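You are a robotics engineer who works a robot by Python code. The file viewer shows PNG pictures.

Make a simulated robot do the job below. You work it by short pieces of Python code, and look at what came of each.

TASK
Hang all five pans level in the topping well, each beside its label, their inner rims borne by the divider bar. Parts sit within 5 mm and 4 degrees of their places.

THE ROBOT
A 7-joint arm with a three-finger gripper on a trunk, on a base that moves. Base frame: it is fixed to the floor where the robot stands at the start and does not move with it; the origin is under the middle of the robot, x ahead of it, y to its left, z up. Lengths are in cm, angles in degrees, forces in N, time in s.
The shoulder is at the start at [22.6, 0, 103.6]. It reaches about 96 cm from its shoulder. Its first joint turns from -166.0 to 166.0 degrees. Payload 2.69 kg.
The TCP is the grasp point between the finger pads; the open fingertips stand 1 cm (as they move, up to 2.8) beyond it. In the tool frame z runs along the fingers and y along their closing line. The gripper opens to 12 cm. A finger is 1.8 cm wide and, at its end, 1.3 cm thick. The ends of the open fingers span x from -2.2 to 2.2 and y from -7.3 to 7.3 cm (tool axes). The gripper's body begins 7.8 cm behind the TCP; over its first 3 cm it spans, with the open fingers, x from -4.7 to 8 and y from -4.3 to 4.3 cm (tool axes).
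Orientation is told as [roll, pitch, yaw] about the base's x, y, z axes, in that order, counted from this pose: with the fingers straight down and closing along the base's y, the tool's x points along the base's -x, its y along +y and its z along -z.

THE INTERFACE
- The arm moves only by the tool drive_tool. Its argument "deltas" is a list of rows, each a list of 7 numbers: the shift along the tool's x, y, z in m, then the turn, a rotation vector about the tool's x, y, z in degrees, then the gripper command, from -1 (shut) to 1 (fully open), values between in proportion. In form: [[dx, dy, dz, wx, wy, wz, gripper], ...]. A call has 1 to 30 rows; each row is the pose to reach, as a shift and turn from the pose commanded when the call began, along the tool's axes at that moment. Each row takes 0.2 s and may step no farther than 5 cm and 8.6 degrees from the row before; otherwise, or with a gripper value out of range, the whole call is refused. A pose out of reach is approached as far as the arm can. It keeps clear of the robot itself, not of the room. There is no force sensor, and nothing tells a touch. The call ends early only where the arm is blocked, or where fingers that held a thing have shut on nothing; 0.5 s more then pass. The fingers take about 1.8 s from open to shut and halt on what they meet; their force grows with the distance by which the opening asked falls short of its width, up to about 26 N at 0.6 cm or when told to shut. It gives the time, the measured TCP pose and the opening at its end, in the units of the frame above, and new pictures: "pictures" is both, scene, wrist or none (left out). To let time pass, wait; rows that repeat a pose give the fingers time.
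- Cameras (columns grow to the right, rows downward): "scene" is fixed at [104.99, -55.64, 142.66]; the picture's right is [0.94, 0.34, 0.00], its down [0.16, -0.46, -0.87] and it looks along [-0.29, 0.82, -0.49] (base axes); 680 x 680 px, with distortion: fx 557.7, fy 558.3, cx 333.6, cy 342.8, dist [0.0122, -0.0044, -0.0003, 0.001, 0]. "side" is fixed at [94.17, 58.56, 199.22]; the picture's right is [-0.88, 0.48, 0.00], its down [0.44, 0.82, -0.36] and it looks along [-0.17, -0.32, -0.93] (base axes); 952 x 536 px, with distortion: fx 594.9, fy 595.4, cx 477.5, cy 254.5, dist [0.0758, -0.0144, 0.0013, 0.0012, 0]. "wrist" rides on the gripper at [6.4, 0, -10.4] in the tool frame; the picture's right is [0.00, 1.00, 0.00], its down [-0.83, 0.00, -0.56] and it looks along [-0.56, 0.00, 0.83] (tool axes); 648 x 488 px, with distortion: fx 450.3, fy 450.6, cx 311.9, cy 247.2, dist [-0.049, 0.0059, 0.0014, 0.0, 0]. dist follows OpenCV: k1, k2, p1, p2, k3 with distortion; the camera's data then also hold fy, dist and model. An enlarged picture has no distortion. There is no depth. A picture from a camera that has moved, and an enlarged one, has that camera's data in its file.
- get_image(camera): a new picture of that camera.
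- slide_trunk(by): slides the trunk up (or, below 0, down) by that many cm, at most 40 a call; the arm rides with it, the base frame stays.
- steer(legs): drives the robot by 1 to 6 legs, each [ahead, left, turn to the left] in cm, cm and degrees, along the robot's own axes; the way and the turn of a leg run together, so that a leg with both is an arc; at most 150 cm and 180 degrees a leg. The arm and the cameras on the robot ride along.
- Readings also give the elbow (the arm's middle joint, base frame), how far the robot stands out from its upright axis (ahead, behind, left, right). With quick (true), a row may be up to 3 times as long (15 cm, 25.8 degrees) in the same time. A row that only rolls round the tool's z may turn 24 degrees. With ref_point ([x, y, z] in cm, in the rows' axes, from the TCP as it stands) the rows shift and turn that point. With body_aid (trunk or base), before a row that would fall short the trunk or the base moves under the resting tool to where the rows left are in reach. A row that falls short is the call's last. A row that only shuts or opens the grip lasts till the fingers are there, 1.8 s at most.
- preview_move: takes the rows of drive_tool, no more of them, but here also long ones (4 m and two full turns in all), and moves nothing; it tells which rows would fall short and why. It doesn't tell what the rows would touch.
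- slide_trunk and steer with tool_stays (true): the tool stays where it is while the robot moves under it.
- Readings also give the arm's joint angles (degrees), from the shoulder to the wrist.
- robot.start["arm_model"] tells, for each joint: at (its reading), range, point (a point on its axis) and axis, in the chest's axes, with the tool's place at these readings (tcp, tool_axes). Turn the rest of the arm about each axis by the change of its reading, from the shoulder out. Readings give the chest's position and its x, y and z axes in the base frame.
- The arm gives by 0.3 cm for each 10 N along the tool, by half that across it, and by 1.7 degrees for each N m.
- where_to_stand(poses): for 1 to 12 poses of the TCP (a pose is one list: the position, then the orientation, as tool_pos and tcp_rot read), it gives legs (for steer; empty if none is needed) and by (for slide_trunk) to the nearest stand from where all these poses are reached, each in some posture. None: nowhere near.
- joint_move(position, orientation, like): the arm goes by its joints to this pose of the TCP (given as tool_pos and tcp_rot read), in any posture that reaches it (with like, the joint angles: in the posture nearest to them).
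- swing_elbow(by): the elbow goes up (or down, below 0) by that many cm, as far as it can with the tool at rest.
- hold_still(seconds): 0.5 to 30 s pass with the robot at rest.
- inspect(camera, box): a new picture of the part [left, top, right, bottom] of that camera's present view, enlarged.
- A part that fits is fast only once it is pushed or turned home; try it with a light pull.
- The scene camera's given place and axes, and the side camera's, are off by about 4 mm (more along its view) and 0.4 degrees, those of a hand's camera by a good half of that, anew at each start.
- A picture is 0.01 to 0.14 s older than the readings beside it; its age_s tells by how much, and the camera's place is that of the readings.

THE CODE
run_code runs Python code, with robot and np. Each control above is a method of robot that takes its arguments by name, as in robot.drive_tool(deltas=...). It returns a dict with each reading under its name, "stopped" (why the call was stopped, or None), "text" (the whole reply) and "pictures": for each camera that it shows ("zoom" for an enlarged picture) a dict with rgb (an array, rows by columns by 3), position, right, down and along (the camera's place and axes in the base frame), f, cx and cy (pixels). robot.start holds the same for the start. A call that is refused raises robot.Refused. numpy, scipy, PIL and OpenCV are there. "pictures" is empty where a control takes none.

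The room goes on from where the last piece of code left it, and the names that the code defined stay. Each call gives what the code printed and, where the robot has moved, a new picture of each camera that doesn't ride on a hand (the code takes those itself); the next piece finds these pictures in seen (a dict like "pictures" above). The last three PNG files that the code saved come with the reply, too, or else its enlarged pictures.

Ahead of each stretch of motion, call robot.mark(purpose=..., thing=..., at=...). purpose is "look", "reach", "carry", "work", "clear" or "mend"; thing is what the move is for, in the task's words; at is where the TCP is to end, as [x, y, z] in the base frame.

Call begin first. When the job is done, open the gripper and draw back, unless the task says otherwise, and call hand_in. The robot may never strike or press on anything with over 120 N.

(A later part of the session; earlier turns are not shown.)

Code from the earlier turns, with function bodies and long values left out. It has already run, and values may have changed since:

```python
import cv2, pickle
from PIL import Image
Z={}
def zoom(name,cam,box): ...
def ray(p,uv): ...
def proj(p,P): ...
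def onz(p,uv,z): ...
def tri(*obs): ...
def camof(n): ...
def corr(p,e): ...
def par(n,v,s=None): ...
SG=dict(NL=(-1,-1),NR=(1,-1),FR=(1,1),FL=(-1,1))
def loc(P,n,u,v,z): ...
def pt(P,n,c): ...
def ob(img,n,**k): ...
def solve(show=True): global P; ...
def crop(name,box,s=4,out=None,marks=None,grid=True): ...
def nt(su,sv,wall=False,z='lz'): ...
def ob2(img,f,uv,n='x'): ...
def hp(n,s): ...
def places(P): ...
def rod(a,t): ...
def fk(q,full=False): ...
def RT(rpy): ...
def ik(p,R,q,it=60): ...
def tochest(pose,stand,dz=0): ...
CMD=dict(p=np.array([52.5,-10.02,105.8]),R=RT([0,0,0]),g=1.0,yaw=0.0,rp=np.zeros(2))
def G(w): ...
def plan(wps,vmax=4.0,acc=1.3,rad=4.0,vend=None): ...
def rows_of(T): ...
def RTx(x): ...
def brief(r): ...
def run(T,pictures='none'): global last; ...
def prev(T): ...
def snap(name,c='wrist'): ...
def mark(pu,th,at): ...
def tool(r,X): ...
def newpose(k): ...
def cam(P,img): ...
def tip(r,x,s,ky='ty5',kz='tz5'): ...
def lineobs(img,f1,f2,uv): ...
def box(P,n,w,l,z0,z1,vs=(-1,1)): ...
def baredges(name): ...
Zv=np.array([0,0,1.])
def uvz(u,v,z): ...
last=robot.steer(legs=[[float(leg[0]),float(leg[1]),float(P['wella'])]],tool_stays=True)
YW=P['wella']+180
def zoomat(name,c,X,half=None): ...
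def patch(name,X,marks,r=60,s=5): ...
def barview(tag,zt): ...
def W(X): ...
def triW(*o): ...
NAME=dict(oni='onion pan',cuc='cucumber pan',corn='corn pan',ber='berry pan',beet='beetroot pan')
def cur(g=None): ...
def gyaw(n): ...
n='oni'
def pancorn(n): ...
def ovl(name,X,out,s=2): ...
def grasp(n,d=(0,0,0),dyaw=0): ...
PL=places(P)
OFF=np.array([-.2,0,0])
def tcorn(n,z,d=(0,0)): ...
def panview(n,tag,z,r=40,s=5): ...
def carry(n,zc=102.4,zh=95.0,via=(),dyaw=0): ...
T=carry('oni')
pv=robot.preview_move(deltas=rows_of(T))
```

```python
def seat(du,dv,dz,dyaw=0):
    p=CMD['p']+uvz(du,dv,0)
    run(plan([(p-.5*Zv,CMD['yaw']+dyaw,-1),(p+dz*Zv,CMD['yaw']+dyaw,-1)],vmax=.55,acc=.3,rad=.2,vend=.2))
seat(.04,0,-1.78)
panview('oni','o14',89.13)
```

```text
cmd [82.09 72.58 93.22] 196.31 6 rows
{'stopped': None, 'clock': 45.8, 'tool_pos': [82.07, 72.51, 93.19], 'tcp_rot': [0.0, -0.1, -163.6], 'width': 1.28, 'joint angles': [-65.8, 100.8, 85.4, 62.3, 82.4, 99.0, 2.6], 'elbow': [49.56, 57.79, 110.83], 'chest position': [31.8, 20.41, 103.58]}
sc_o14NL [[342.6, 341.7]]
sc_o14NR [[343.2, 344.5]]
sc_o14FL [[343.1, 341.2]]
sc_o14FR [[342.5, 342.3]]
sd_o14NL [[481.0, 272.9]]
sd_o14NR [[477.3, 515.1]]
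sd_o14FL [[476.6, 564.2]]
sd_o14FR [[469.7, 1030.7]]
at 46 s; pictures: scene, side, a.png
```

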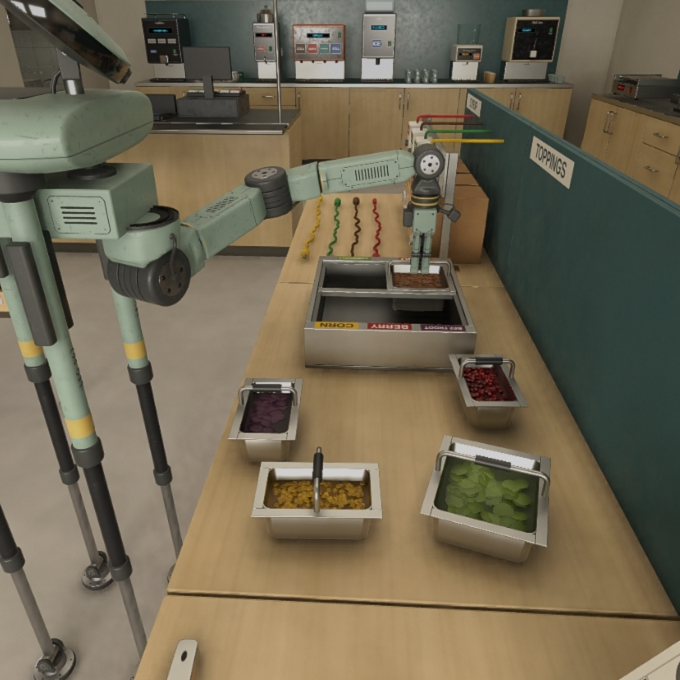

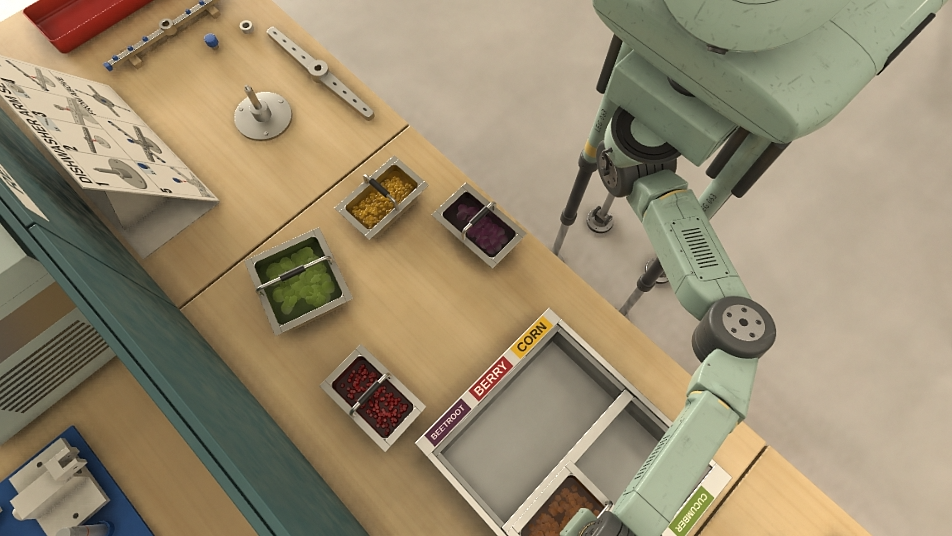

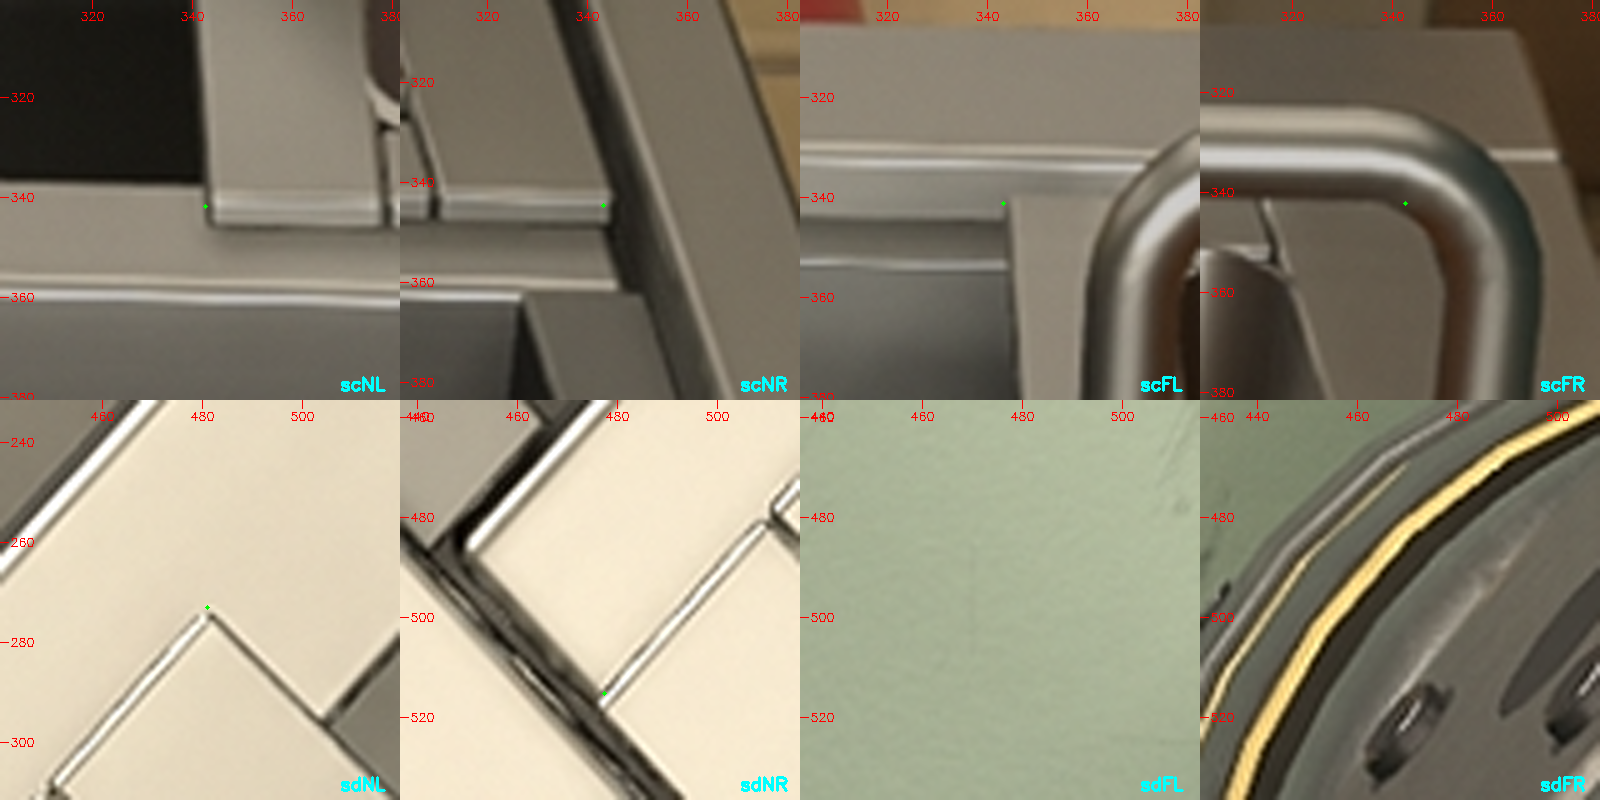

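```python
def tonext(old,n,tag,via=()):
    c0=cur(G(3.0))
    save=CMD['g'];CMD['g']=G(3.0)
    T=plan([(np.r_[CMD['p'][:2],101],CMD['yaw'],G(4.5)),*via,(loc(P,n,0,0,98.5),gyaw(n),G(4.5)),(loc(P,n,0,0,95),gyaw(n),G(4.5))],vmax=4.4,acc=1.1,rad=4)
    CMD['g']=save
    pv=robot.preview_move(deltas=rows_of(T));print(len(T),pv['text']);assert 'every row' in pv['text']
    mark('clear',NAME[old],CMD['p']);run(np.array([c0]))
    mark('reach',NAME[n],loc(P,n,0,0,90.5));run(T)
    Z['w'+tag]=robot.get_image(camera='wrist')['pictures']['wrist']
    panview(old,tag,89.18)
    ovl('w'+tag,pancorn(n)+[hp(n,1)(P),hp(n,-1)(P)],'b')
    zoomat('sc_g'+tag,'scene',loc(P,n,0,0,90),3.5);ovl('sc_g'+tag,np.r_[pancorn(n),tool(last,[(2.2,2.25,2.7),(-2.2,2.25,2.7)])],'c',1)
tonext('oni','cuc','15')
```

```text
22 every row is in reach
cmd [82.09 72.58 93.22] 196.31 1 rows
{'stopped': None, 'clock': 46.6, 'tool_pos': [82.01, 72.43, 93.14], 'tcp_rot': [0.0, -0.1, -163.6], 'width': 2.95, 'joint angles': [-65.9, 100.7, 85.4, 62.6, 82.4, 98.9, 2.5], 'elbow': [49.75, 57.55, 110.62], 'chest position': [31.74, 20.4, 103.67]}
cmd [106.3    7.32  95.  ] 179.29 22 rows
{'stopped': None, 'clock': 51.5, 'tool_pos': [106.19, 7.08, 94.78], 'tcp_rot': [-0.2, -0.2, 179.5], 'width': 4.49, 'joint angles': [5.4, 104.8, 92.2, 48.7, 77.4, 98.3, -37.7], 'elbow': [76.59, 26.1, 112.59], 'chest position': [31.87, 20.31, 103.63]}
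sc_15NL [[342.7, 343.5]]
sc_15NR [[343.3, 343.4]]
sc_15FL [[343.1, 343.3]]
sc_15FR [[342.7, 341.2]]
sd_15NL [[481.2, 272.9]]
sd_15NR [[477.4, 515.3]]
sd_15FL [[474.4, 564.3]]
sd_15FR [[470.0, 1031.1]]
w15 [[477.2, 272.5], [570.5, -108.8], [49.9, -110.4], [142.3, 270.8], [308.7, 83.0], [308.8, 214.3]]
sc_g15 [[90.1, 511.2], [530.4, 626.9], [543.1, 320.3], [173.1, 239.7], [399.7, 354.1], [281.7, 327.2]]
at 51 s; pictures: scene, side, a.png, b.png, c.png
```

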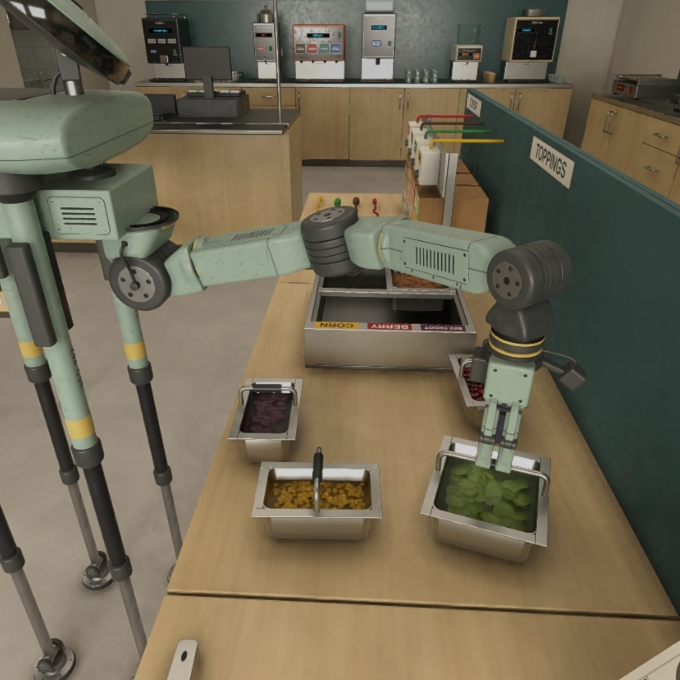

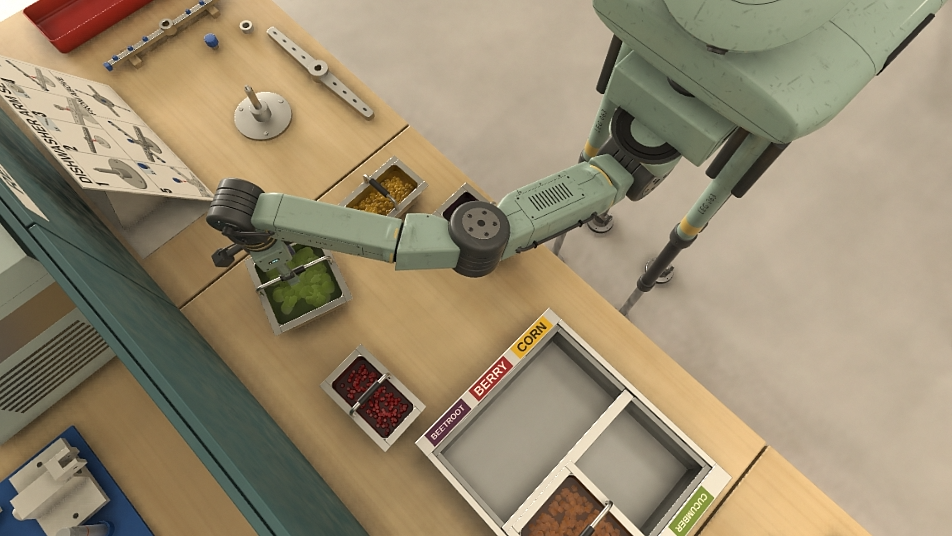

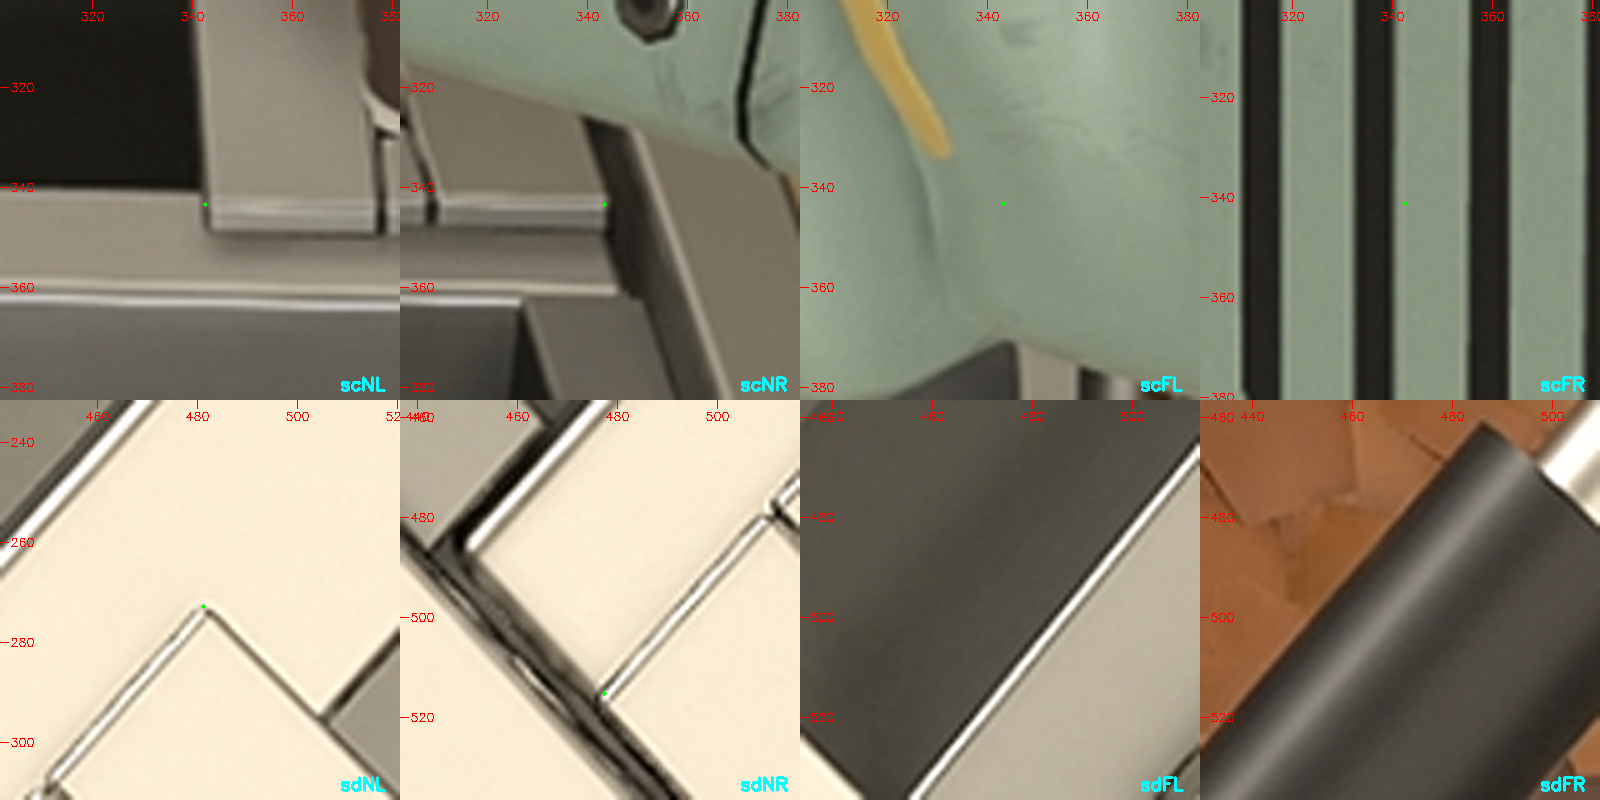

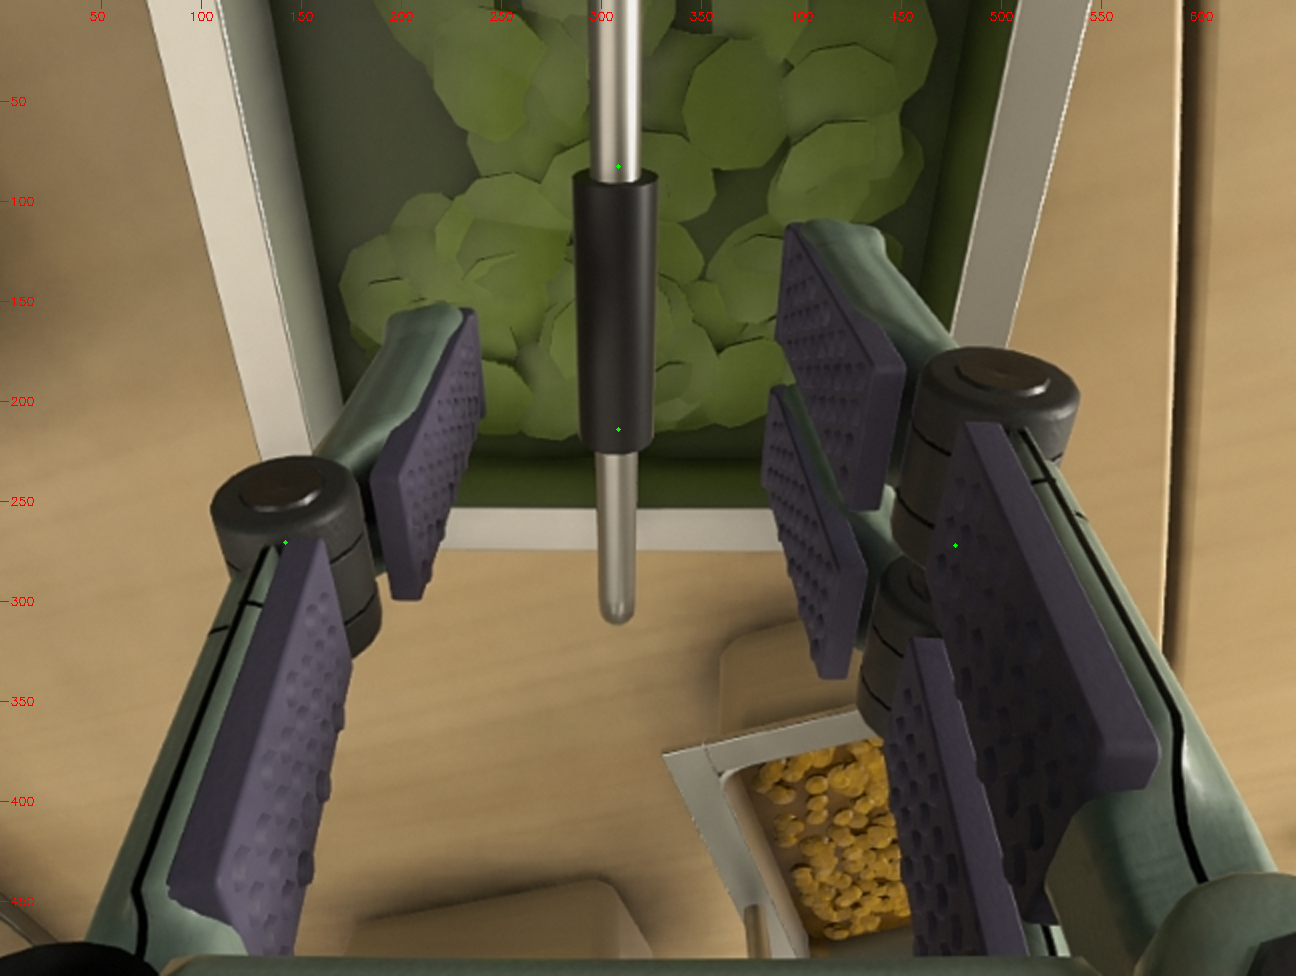

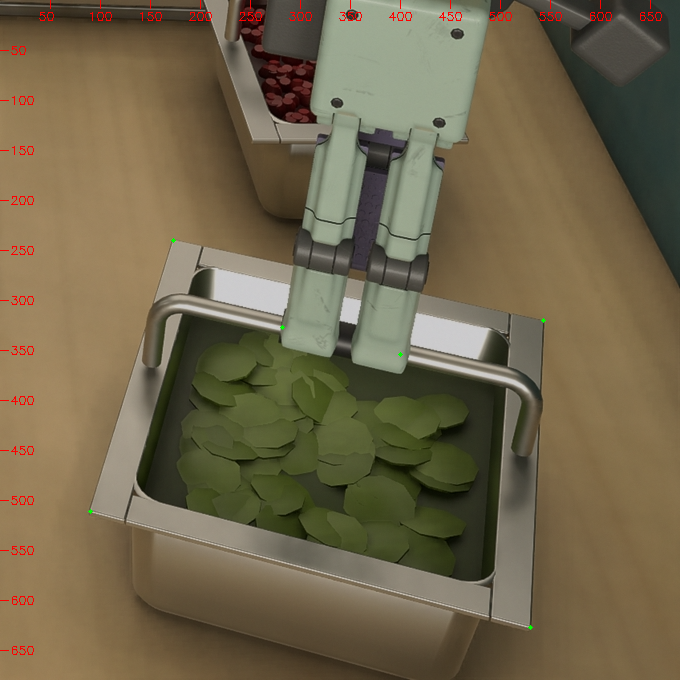

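```python
n='cuc'
grasp(n,(-.03,.19,.05),-.15)
assert 1.15<last['width']<1.5
Z['w16a']=robot.get_image(camera='wrist')['pictures']['wrist']
def carry(n,zc=102.8,zh=95.0,via=(),dyaw=0,d=(0,0)):
    t=loc(P,'well',PL[n][0]+d[0],PL[n][1]+d[1],0)+OFF
    T=plan([(np.r_[CMD['p'][:2],zc],CMD['yaw'],-1),*via,(t+zc*Zv,YW+dyaw,-1),(t+zh*Zv,YW+dyaw,-1)],vmax=4.4,acc=.55,rad=[4]+[10]*len(via)+[2.5],vend=.35)
    return T
T=carry(n,via=[(uvz(84,10,102.8),YW,-1)])
print(len(T))
idx=np.unique(np.linspace(0,len(T)-1,30).round().astype(int))
pv=robot.preview_move(deltas=rows_of(T[idx]));print(len(T),pv['text'])
Image.fromarray(Z['w16a']['rgb']).save('a.png')
```

```text
cmd [106.27   7.51  90.65] 179.14 7 rows
{'stopped': None, 'clock': 53.9, 'tool_pos': [106.21, 7.37, 90.48], 'tcp_rot': [-0.2, -0.1, 179.0], 'width': 1.34, 'joint angles': [3.5, 101.7, 93.4, 52.9, 78.7, 94.6, -39.1], 'elbow': [76.76, 27.77, 110.54], 'chest position': [31.87, 20.31, 103.62]}
31
31 every row is in reach
at 54 s; pictures: scene, side, a.png
```

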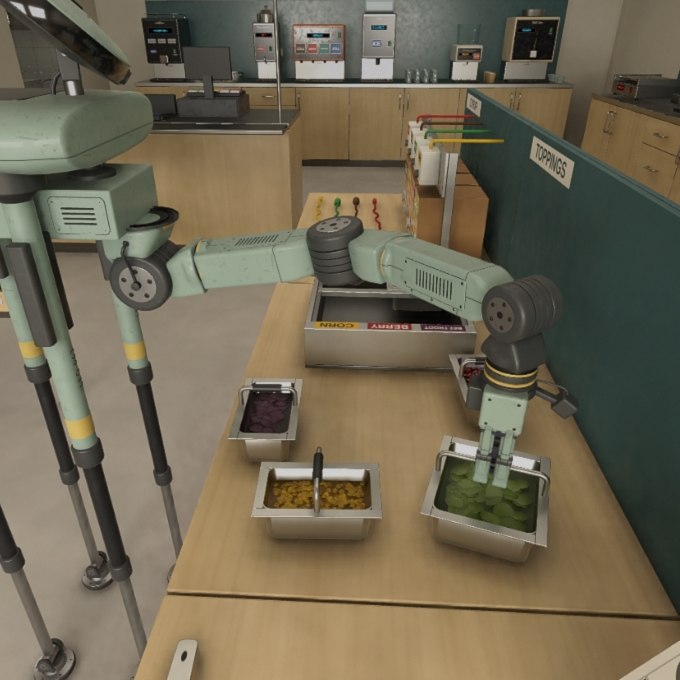

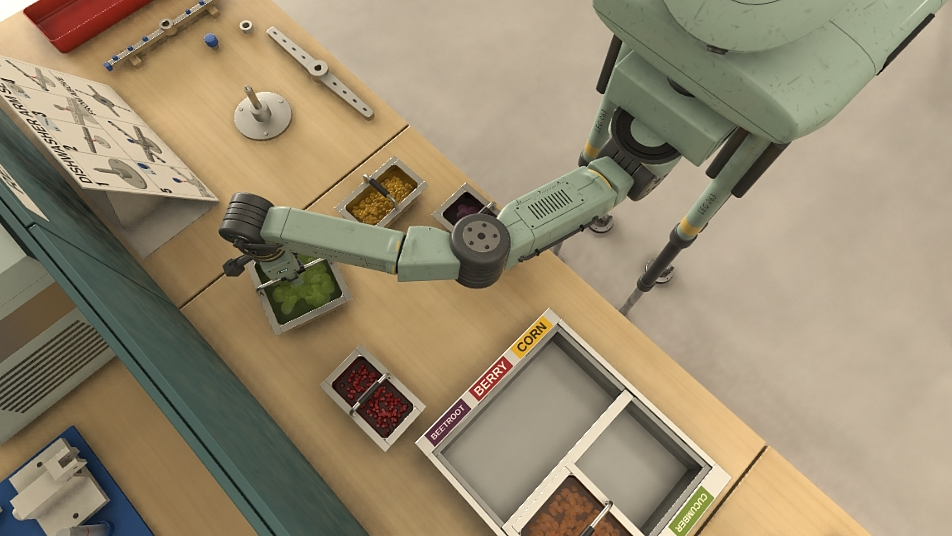

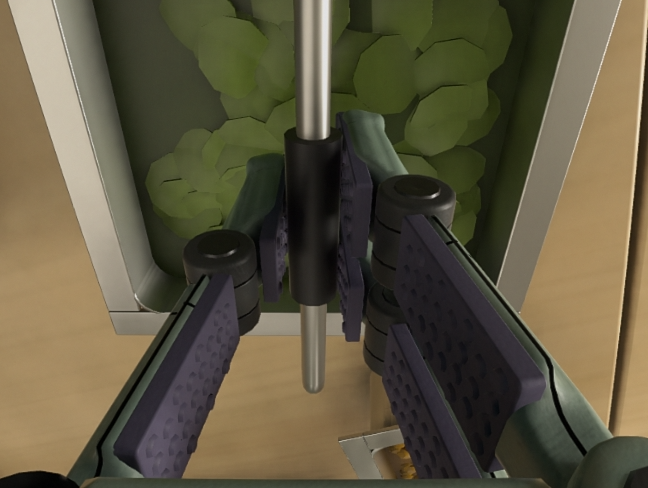

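```python
T=np.delete(T,-2,0)
run(T)
snap('w16');zoom('sc_o16','scene',[300,215,480,345]);panview(n,'o16',90.85)
```

```text
cmd [66.54 68.03 95.  ] 196.31 30 rows
{'stopped': None, 'clock': 60.3, 'tool_pos': [66.55, 68.1, 94.87], 'tcp_rot': [0.1, 0.2, -163.8], 'width': 1.34, 'joint angles': [-94.1, 103.5, 80.2, 96.1, 75.3, 97.8, -3.9], 'elbow': [32.37, 57.07, 112.9], 'chest position': [31.89, 20.34, 103.66]}
sc_o16 3.78 times; it has an f, cx and cy of its own 2109.7 127.0 577.0 (680, 680, 3)
sc_o16NL [[342.0, 343.0]]
sc_o16NR [[342.8, 342.9]]
sc_o16FL [[342.8, 341.9]]
sc_o16FR [[343.4, 343.1]]
sd_o16NL [[481.9, 272.0]]
sd_o16NR [[479.4, 273.7]]
sd_o16FL [[480.4, 272.0]]
sd_o16FR [[477.5, 563.2]]
at 60 s; pictures: scene, side, w16.png, sc_o16.png, a.png
```

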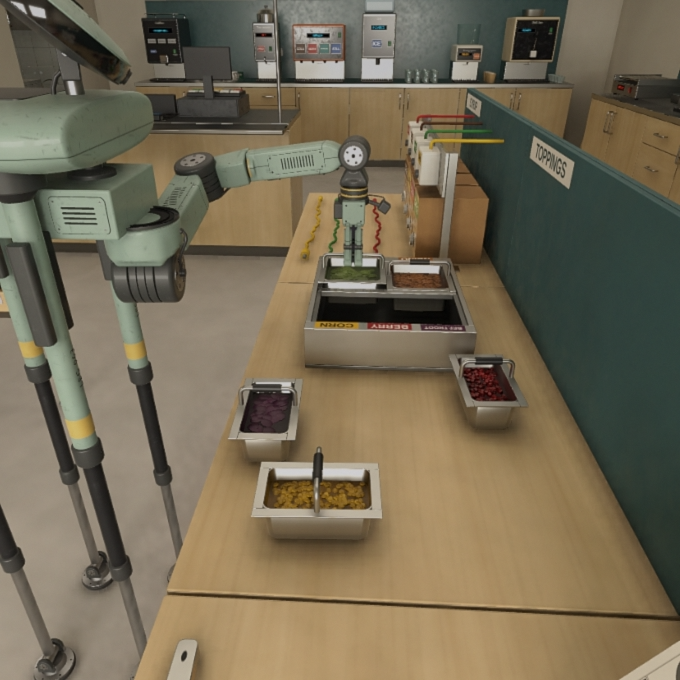

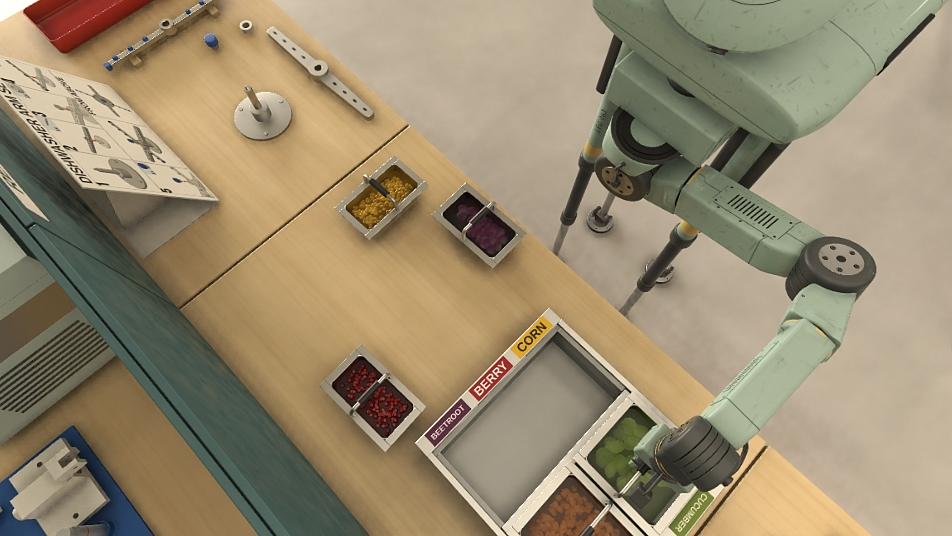

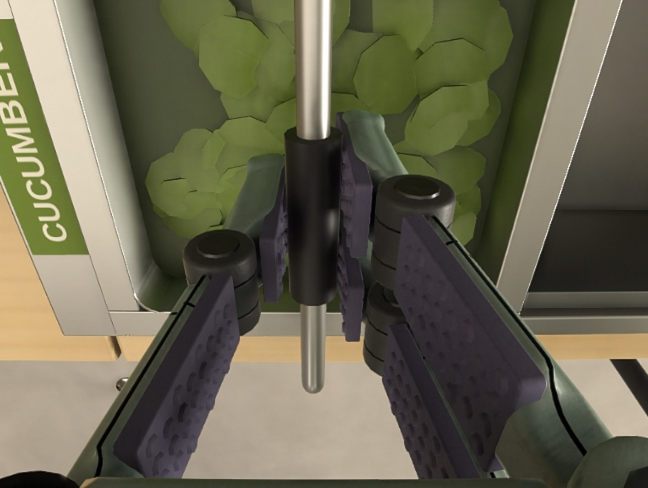

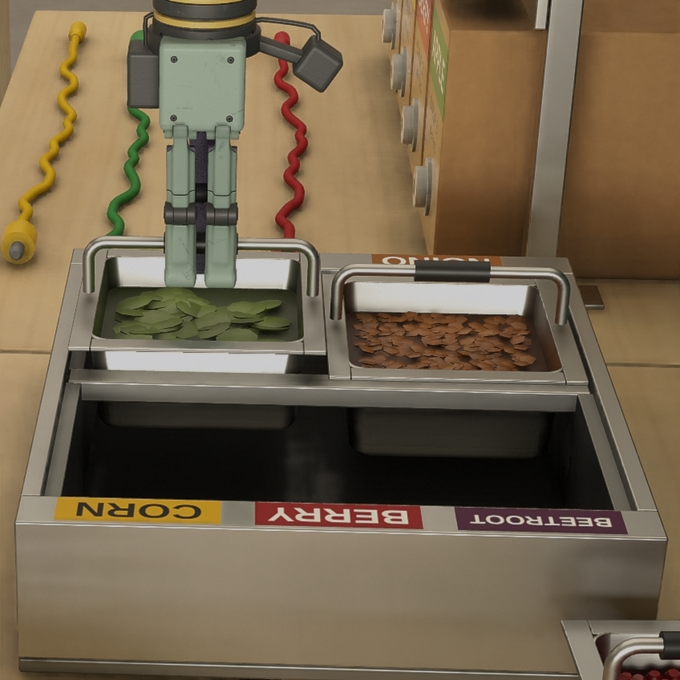

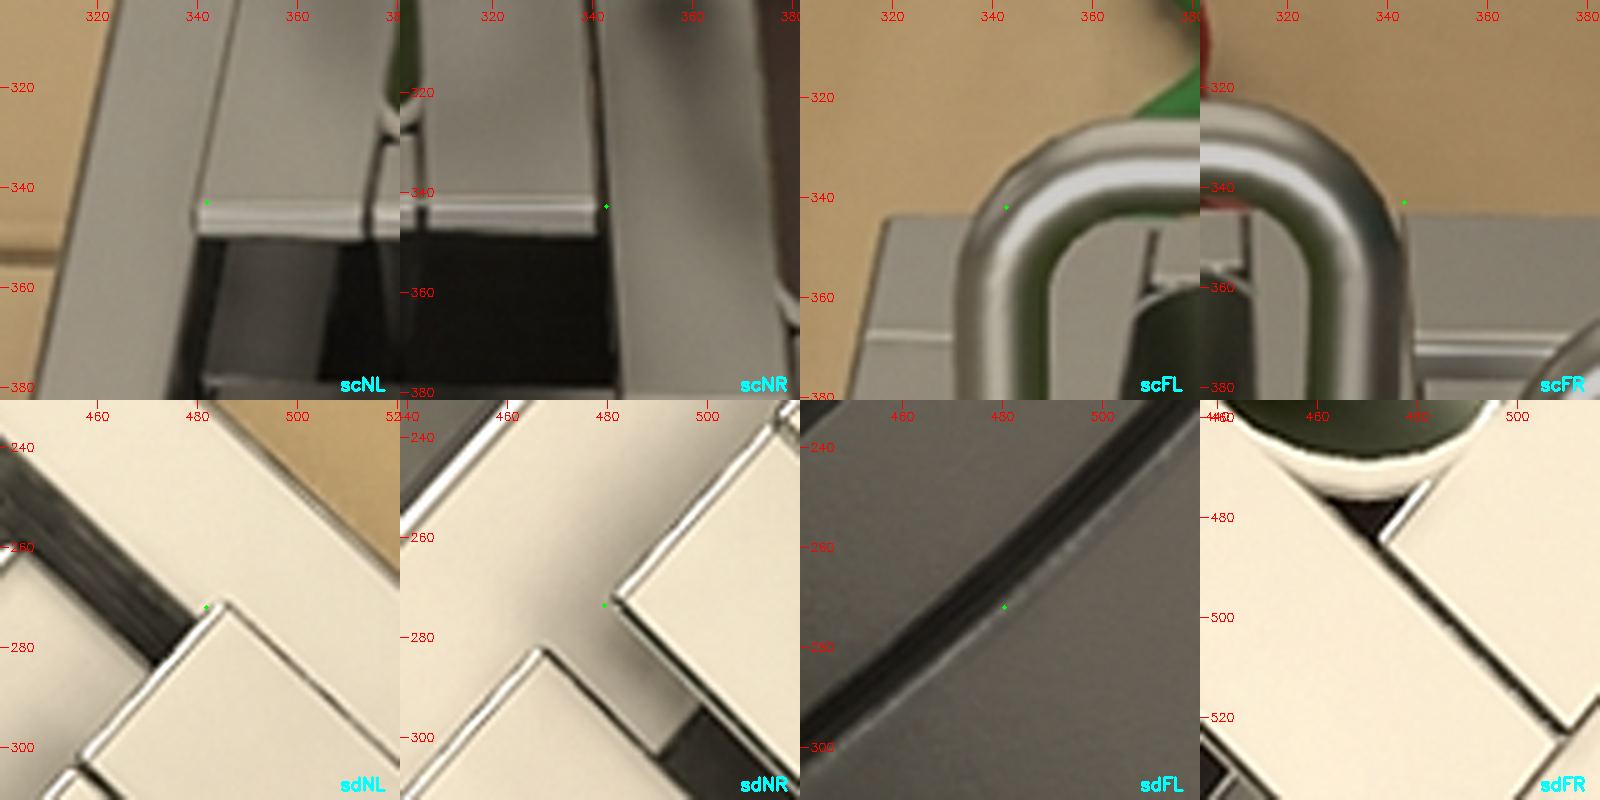

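```python
seat(.06,-.02,-1.72,.15)
panview(n,'o17',89.18)
```

```text
cmd [66.6  68.03 93.28] 196.46 6 rows
{'stopped': None, 'clock': 61.7, 'tool_pos': [66.54, 67.92, 93.29], 'tcp_rot': [0.0, 0.2, -163.7], 'width': 1.34, 'joint angles': [-94.1, 102.5, 81.6, 97.0, 76.6, 96.6, -4.5], 'elbow': [32.24, 57.28, 112.02], 'chest position': [31.88, 20.32, 103.67]}
sc_o17NL [[342.5, 343.5]]
sc_o17NR [[343.7, 343.4]]
sc_o17FL [[343.1, 342.0]]
sc_o17FR [[344.6, 343.2]]
sd_o17NL [[480.4, 271.6]]
sd_o17NR [[479.7, 273.7]]
sd_o17FL [[482.7, 271.5]]
sd_o17FR [[475.8, 559.0]]
at 62 s; pictures: scene, side, a.png
```

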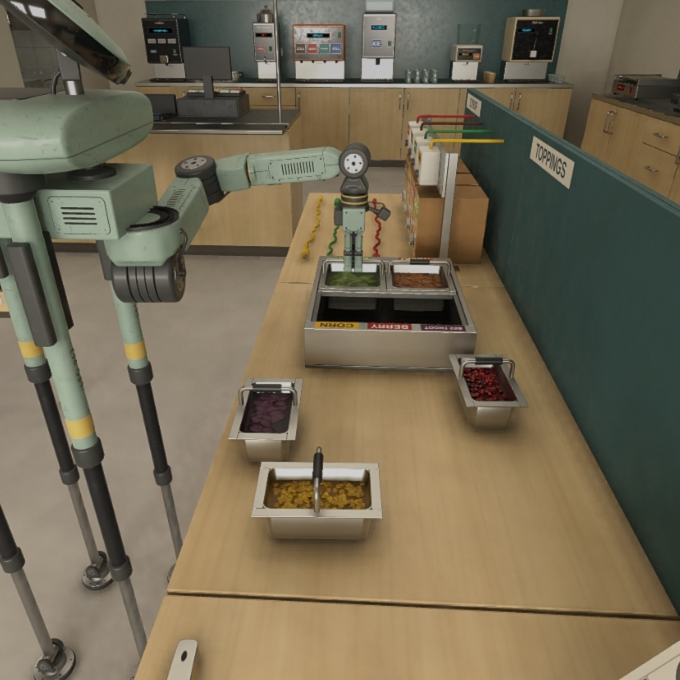

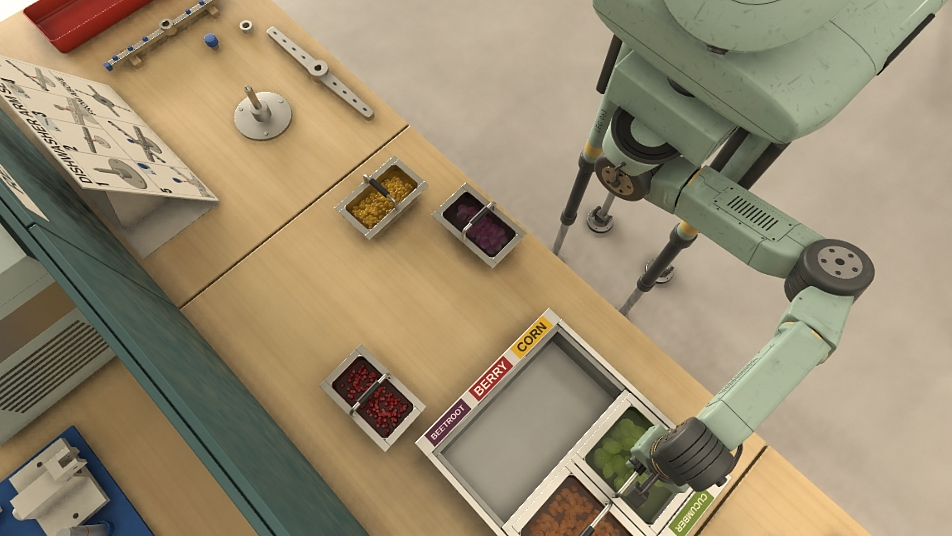

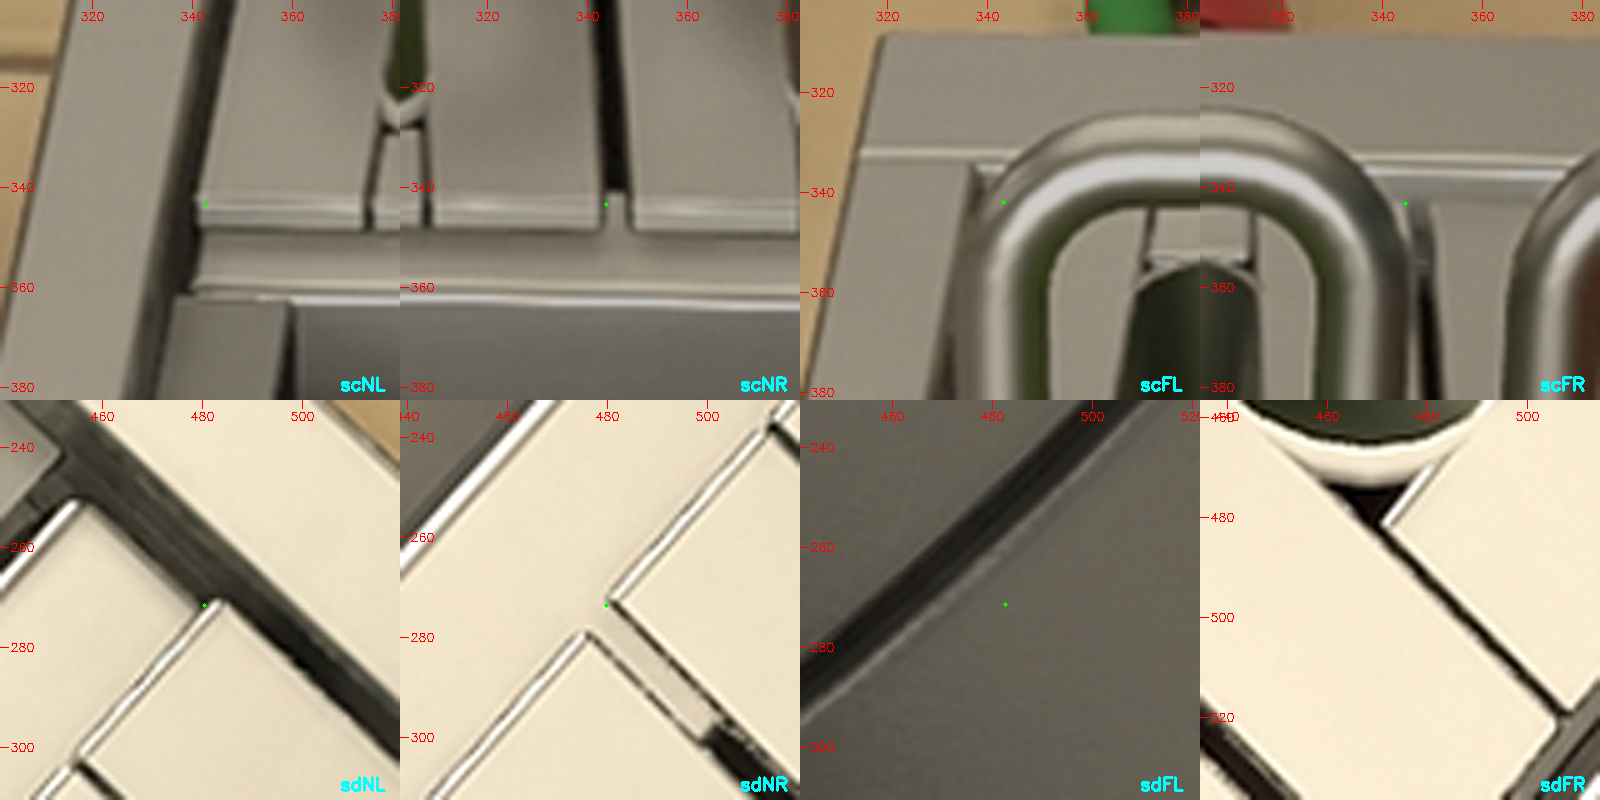

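```python
tonext('cuc','beet','18',via=[(uvz(79,12,99.5),YW+1,G(4.5))])
```

```text
19 every row is in reach
cmd [66.6  68.03 93.28] 196.46 1 rows
{'stopped': None, 'clock': 62.5, 'tool_pos': [66.62, 67.97, 93.24], 'tcp_rot': [0.0, 0.2, -163.6], 'width': 2.97, 'joint angles': [-94.1, 102.4, 81.7, 97.0, 76.6, 96.5, -4.5], 'elbow': [32.55, 57.34, 111.93], 'chest position': [31.87, 20.31, 103.67]}
cmd [68.81 13.85 95.  ] 198.18 19 rows
{'stopped': None, 'clock': 66.8, 'tool_pos': [68.82, 13.75, 94.84], 'tcp_rot': [-0.1, 0.0, -162.0], 'width': 4.37, 'joint angles': [-39.8, 108.9, 67.4, 137.8, 60.8, 90.3, -103.4], 'elbow': [62.9, 49.27, 116.73], 'chest position': [31.8, 20.42, 103.67]}
sc_18NL [[342.5, 343.5]]
sc_18NR [[343.7, 343.4]]
sc_18FL [[343.1, 342.0]]
sc_18FR [[344.6, 343.2]]
sd_18NL [[480.4, 271.6]]
sd_18NR [[479.7, 273.7]]
sd_18FL [[482.7, 271.5]]
sd_18FR [[475.8, 559.0]]
w18 [[492.2, 226.4], [552.0, -21.9], [73.9, -20.2], [134.5, 227.0], [312.6, 81.2], [312.9, 213.3]]
sc_g18 [[206.2, 515.4], [439.5, 518.5], [466.2, 307.8], [267.2, 305.5], [379.7, 332.4], [285.6, 331.1]]
at 67 s; pictures: scene, side, a.png, b.png, c.png
```

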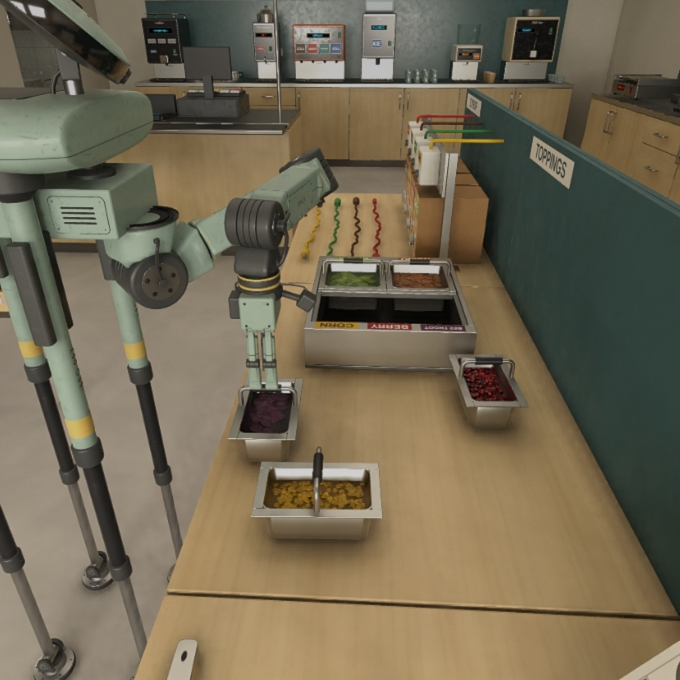

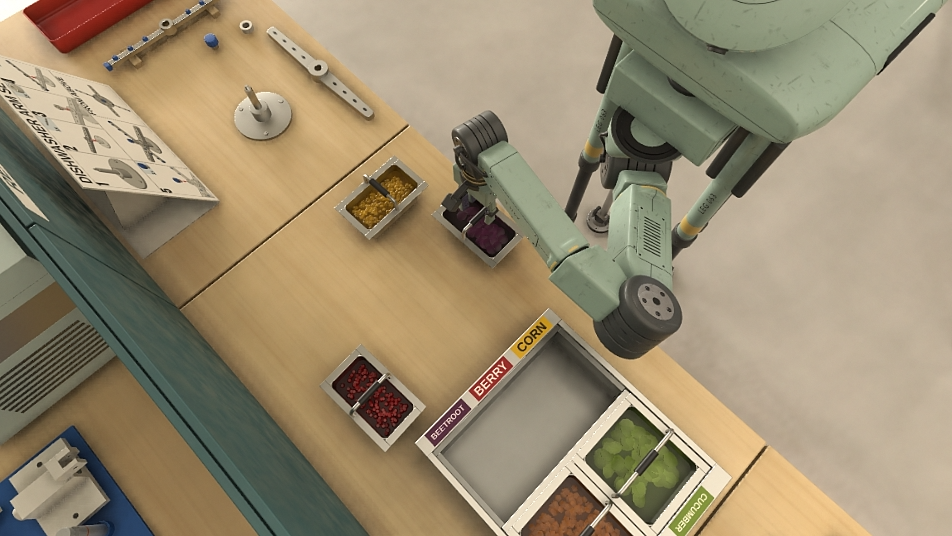

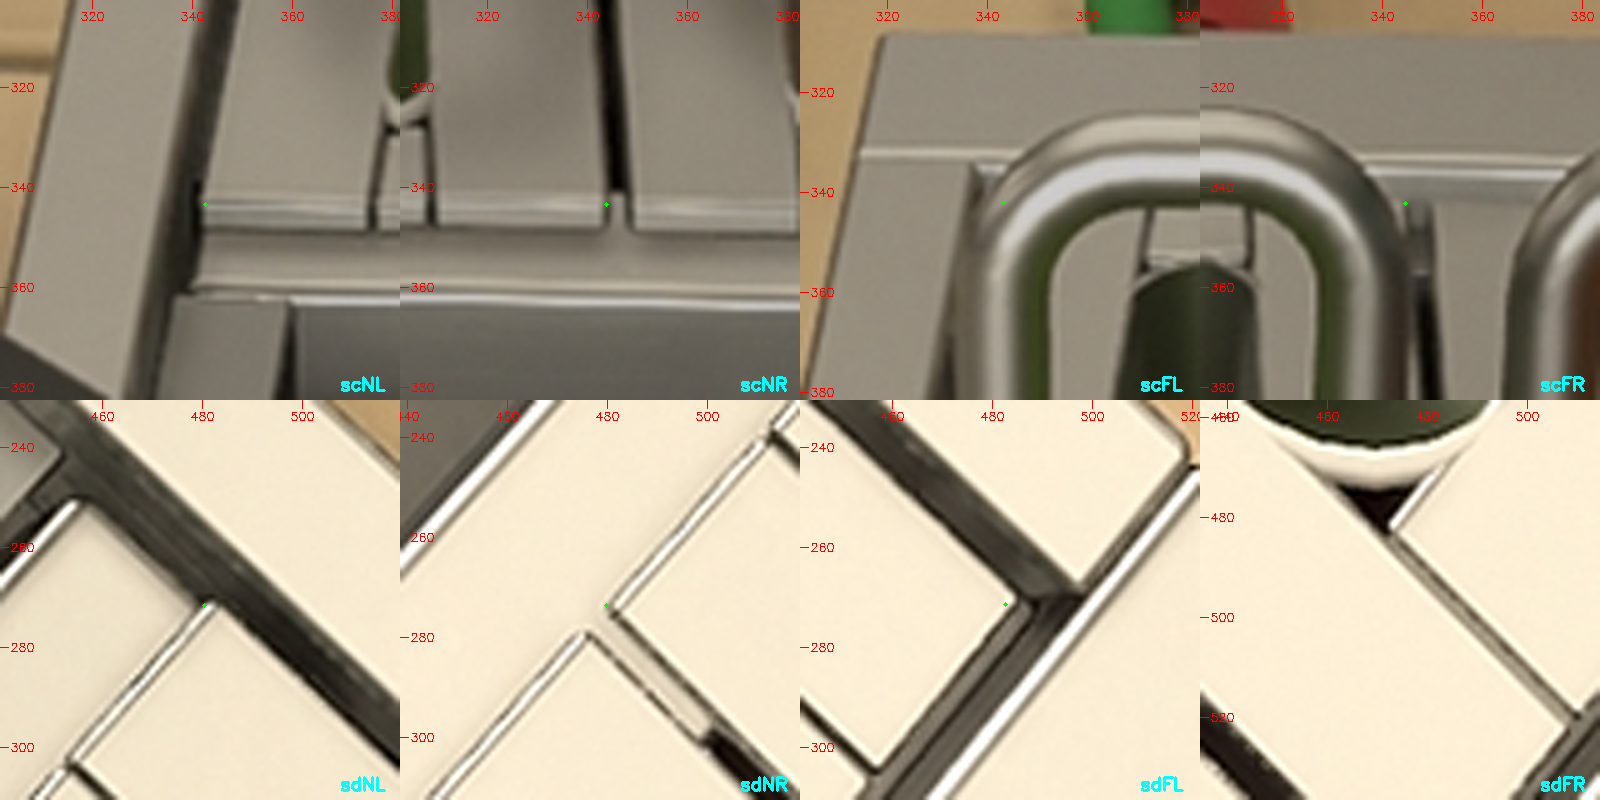

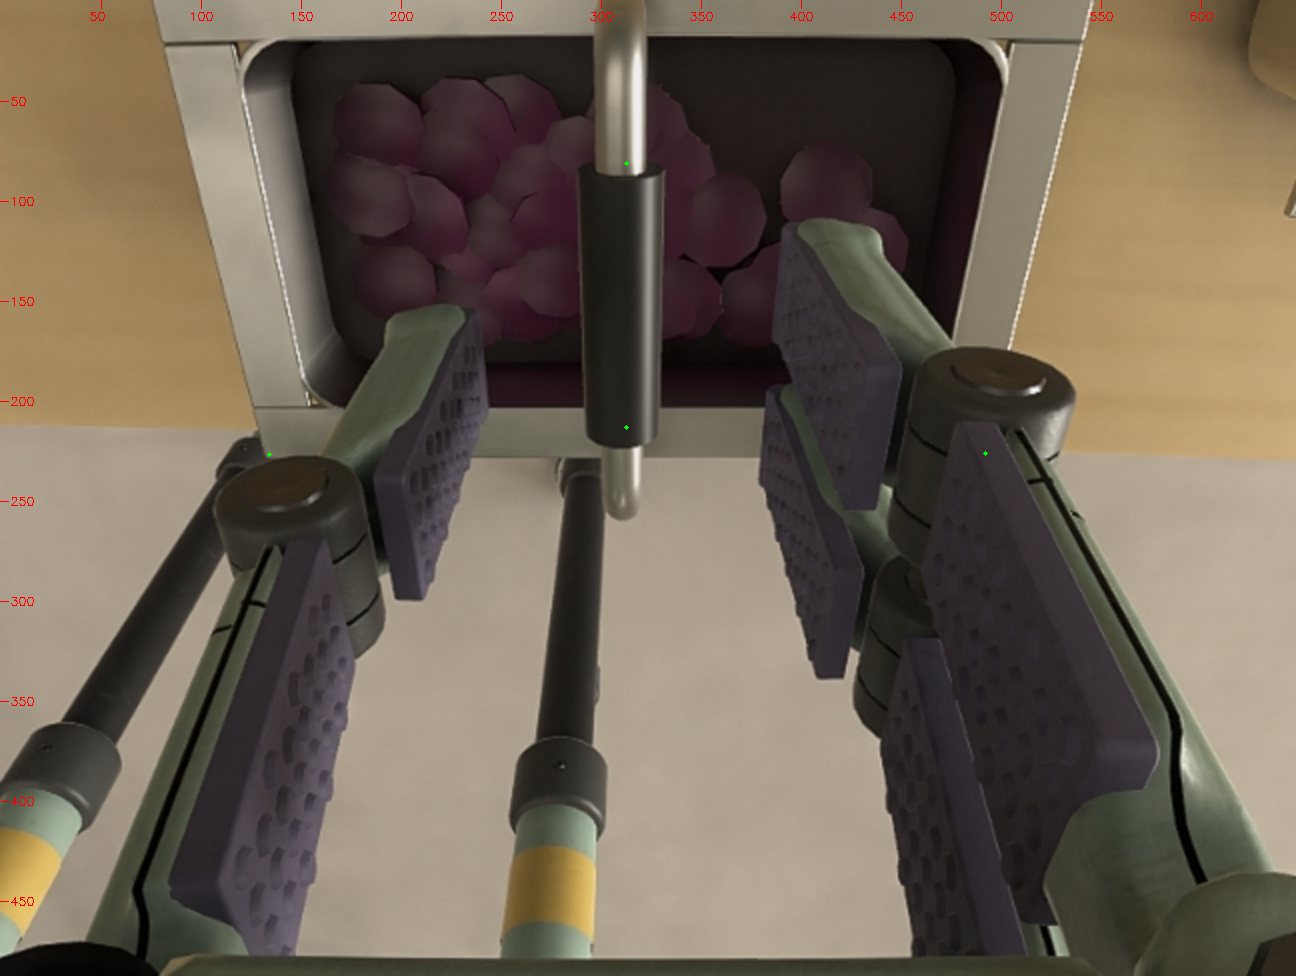

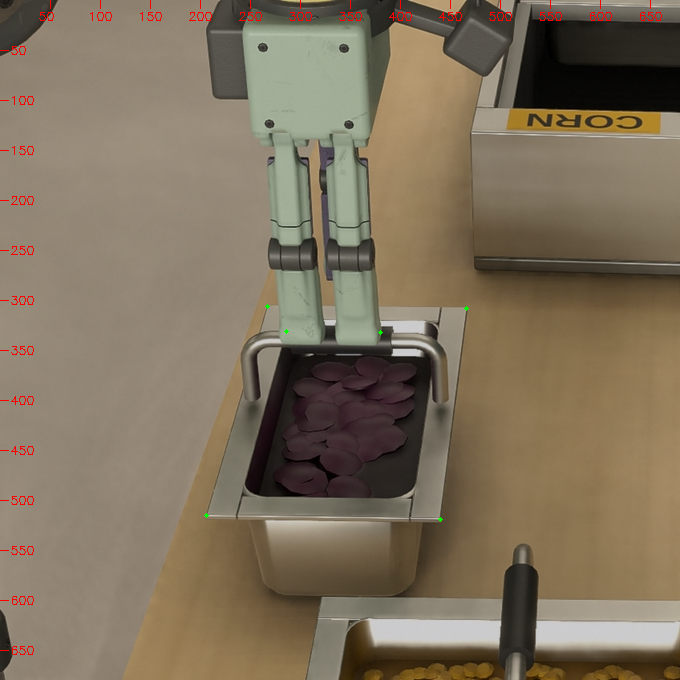

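```python
def go(T):
    while len(T)>30: T=np.delete(T,-2,0)
    pv=robot.preview_move(deltas=rows_of(T));print(len(T),pv['text']);assert 'every row' in pv['text']
    run(T)
n='beet'
grasp(n,uvz(.04,.1,0),0)
assert 1.15<last['width']<1.5
mark('carry',NAME[n],loc(P,'well',*PL[n],93.2))
go(carry(n,zc=102.4,d=(.03,-.03),dyaw=.1))
snap('w19');zoom('sc_o19','scene',[300,230,490,370]);panview(n,'o19',90.85)
```

```text
cmd [68.82 13.95 90.6 ] 198.18 7 rows
{'stopped': None, 'clock': 69.3, 'tool_pos': [68.84, 13.86, 90.51], 'tcp_rot': [-0.1, 0.0, -162.0], 'width': 1.32, 'joint angles': [-39.4, 107.2, 74.6, 140.9, 67.4, 86.1, -104.6], 'elbow': [63.35, 49.47, 114.99], 'chest position': [31.81, 20.41, 103.67]}
25 every row is in reach
cmd [89.61 56.42 95.  ] 196.41 25 rows
{'stopped': None, 'clock': 74.7, 'tool_pos': [89.67, 56.3, 94.89], 'tcp_rot': [-0.2, 0.0, -163.6], 'width': 1.32, 'joint angles': [-58.3, 102.7, 83.1, 78.3, 79.0, 99.3, -21.6], 'elbow': [53.95, 56.35, 111.84], 'chest position': [31.83, 20.42, 103.71]}
sc_o19 3.58 times; it has an f, cx and cy of its own 1998.5 120.3 492.9 (680, 680, 3)
sc_o19NL [[344.0, 342.6]]
sc_o19NR [[343.8, 343.9]]
sc_o19FL [[343.3, 341.5]]
sc_o19FR [[342.3, 341.2]]
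sd_o19NL [[477.5, 273.0]]
sd_o19NR [[480.1, 273.5]]
sd_o19FL [[478.1, 273.2]]
sd_o19FR [[477.1, 514.7]]
at 75 s; pictures: scene, side, w19.png, sc_o19.png, a.png
```

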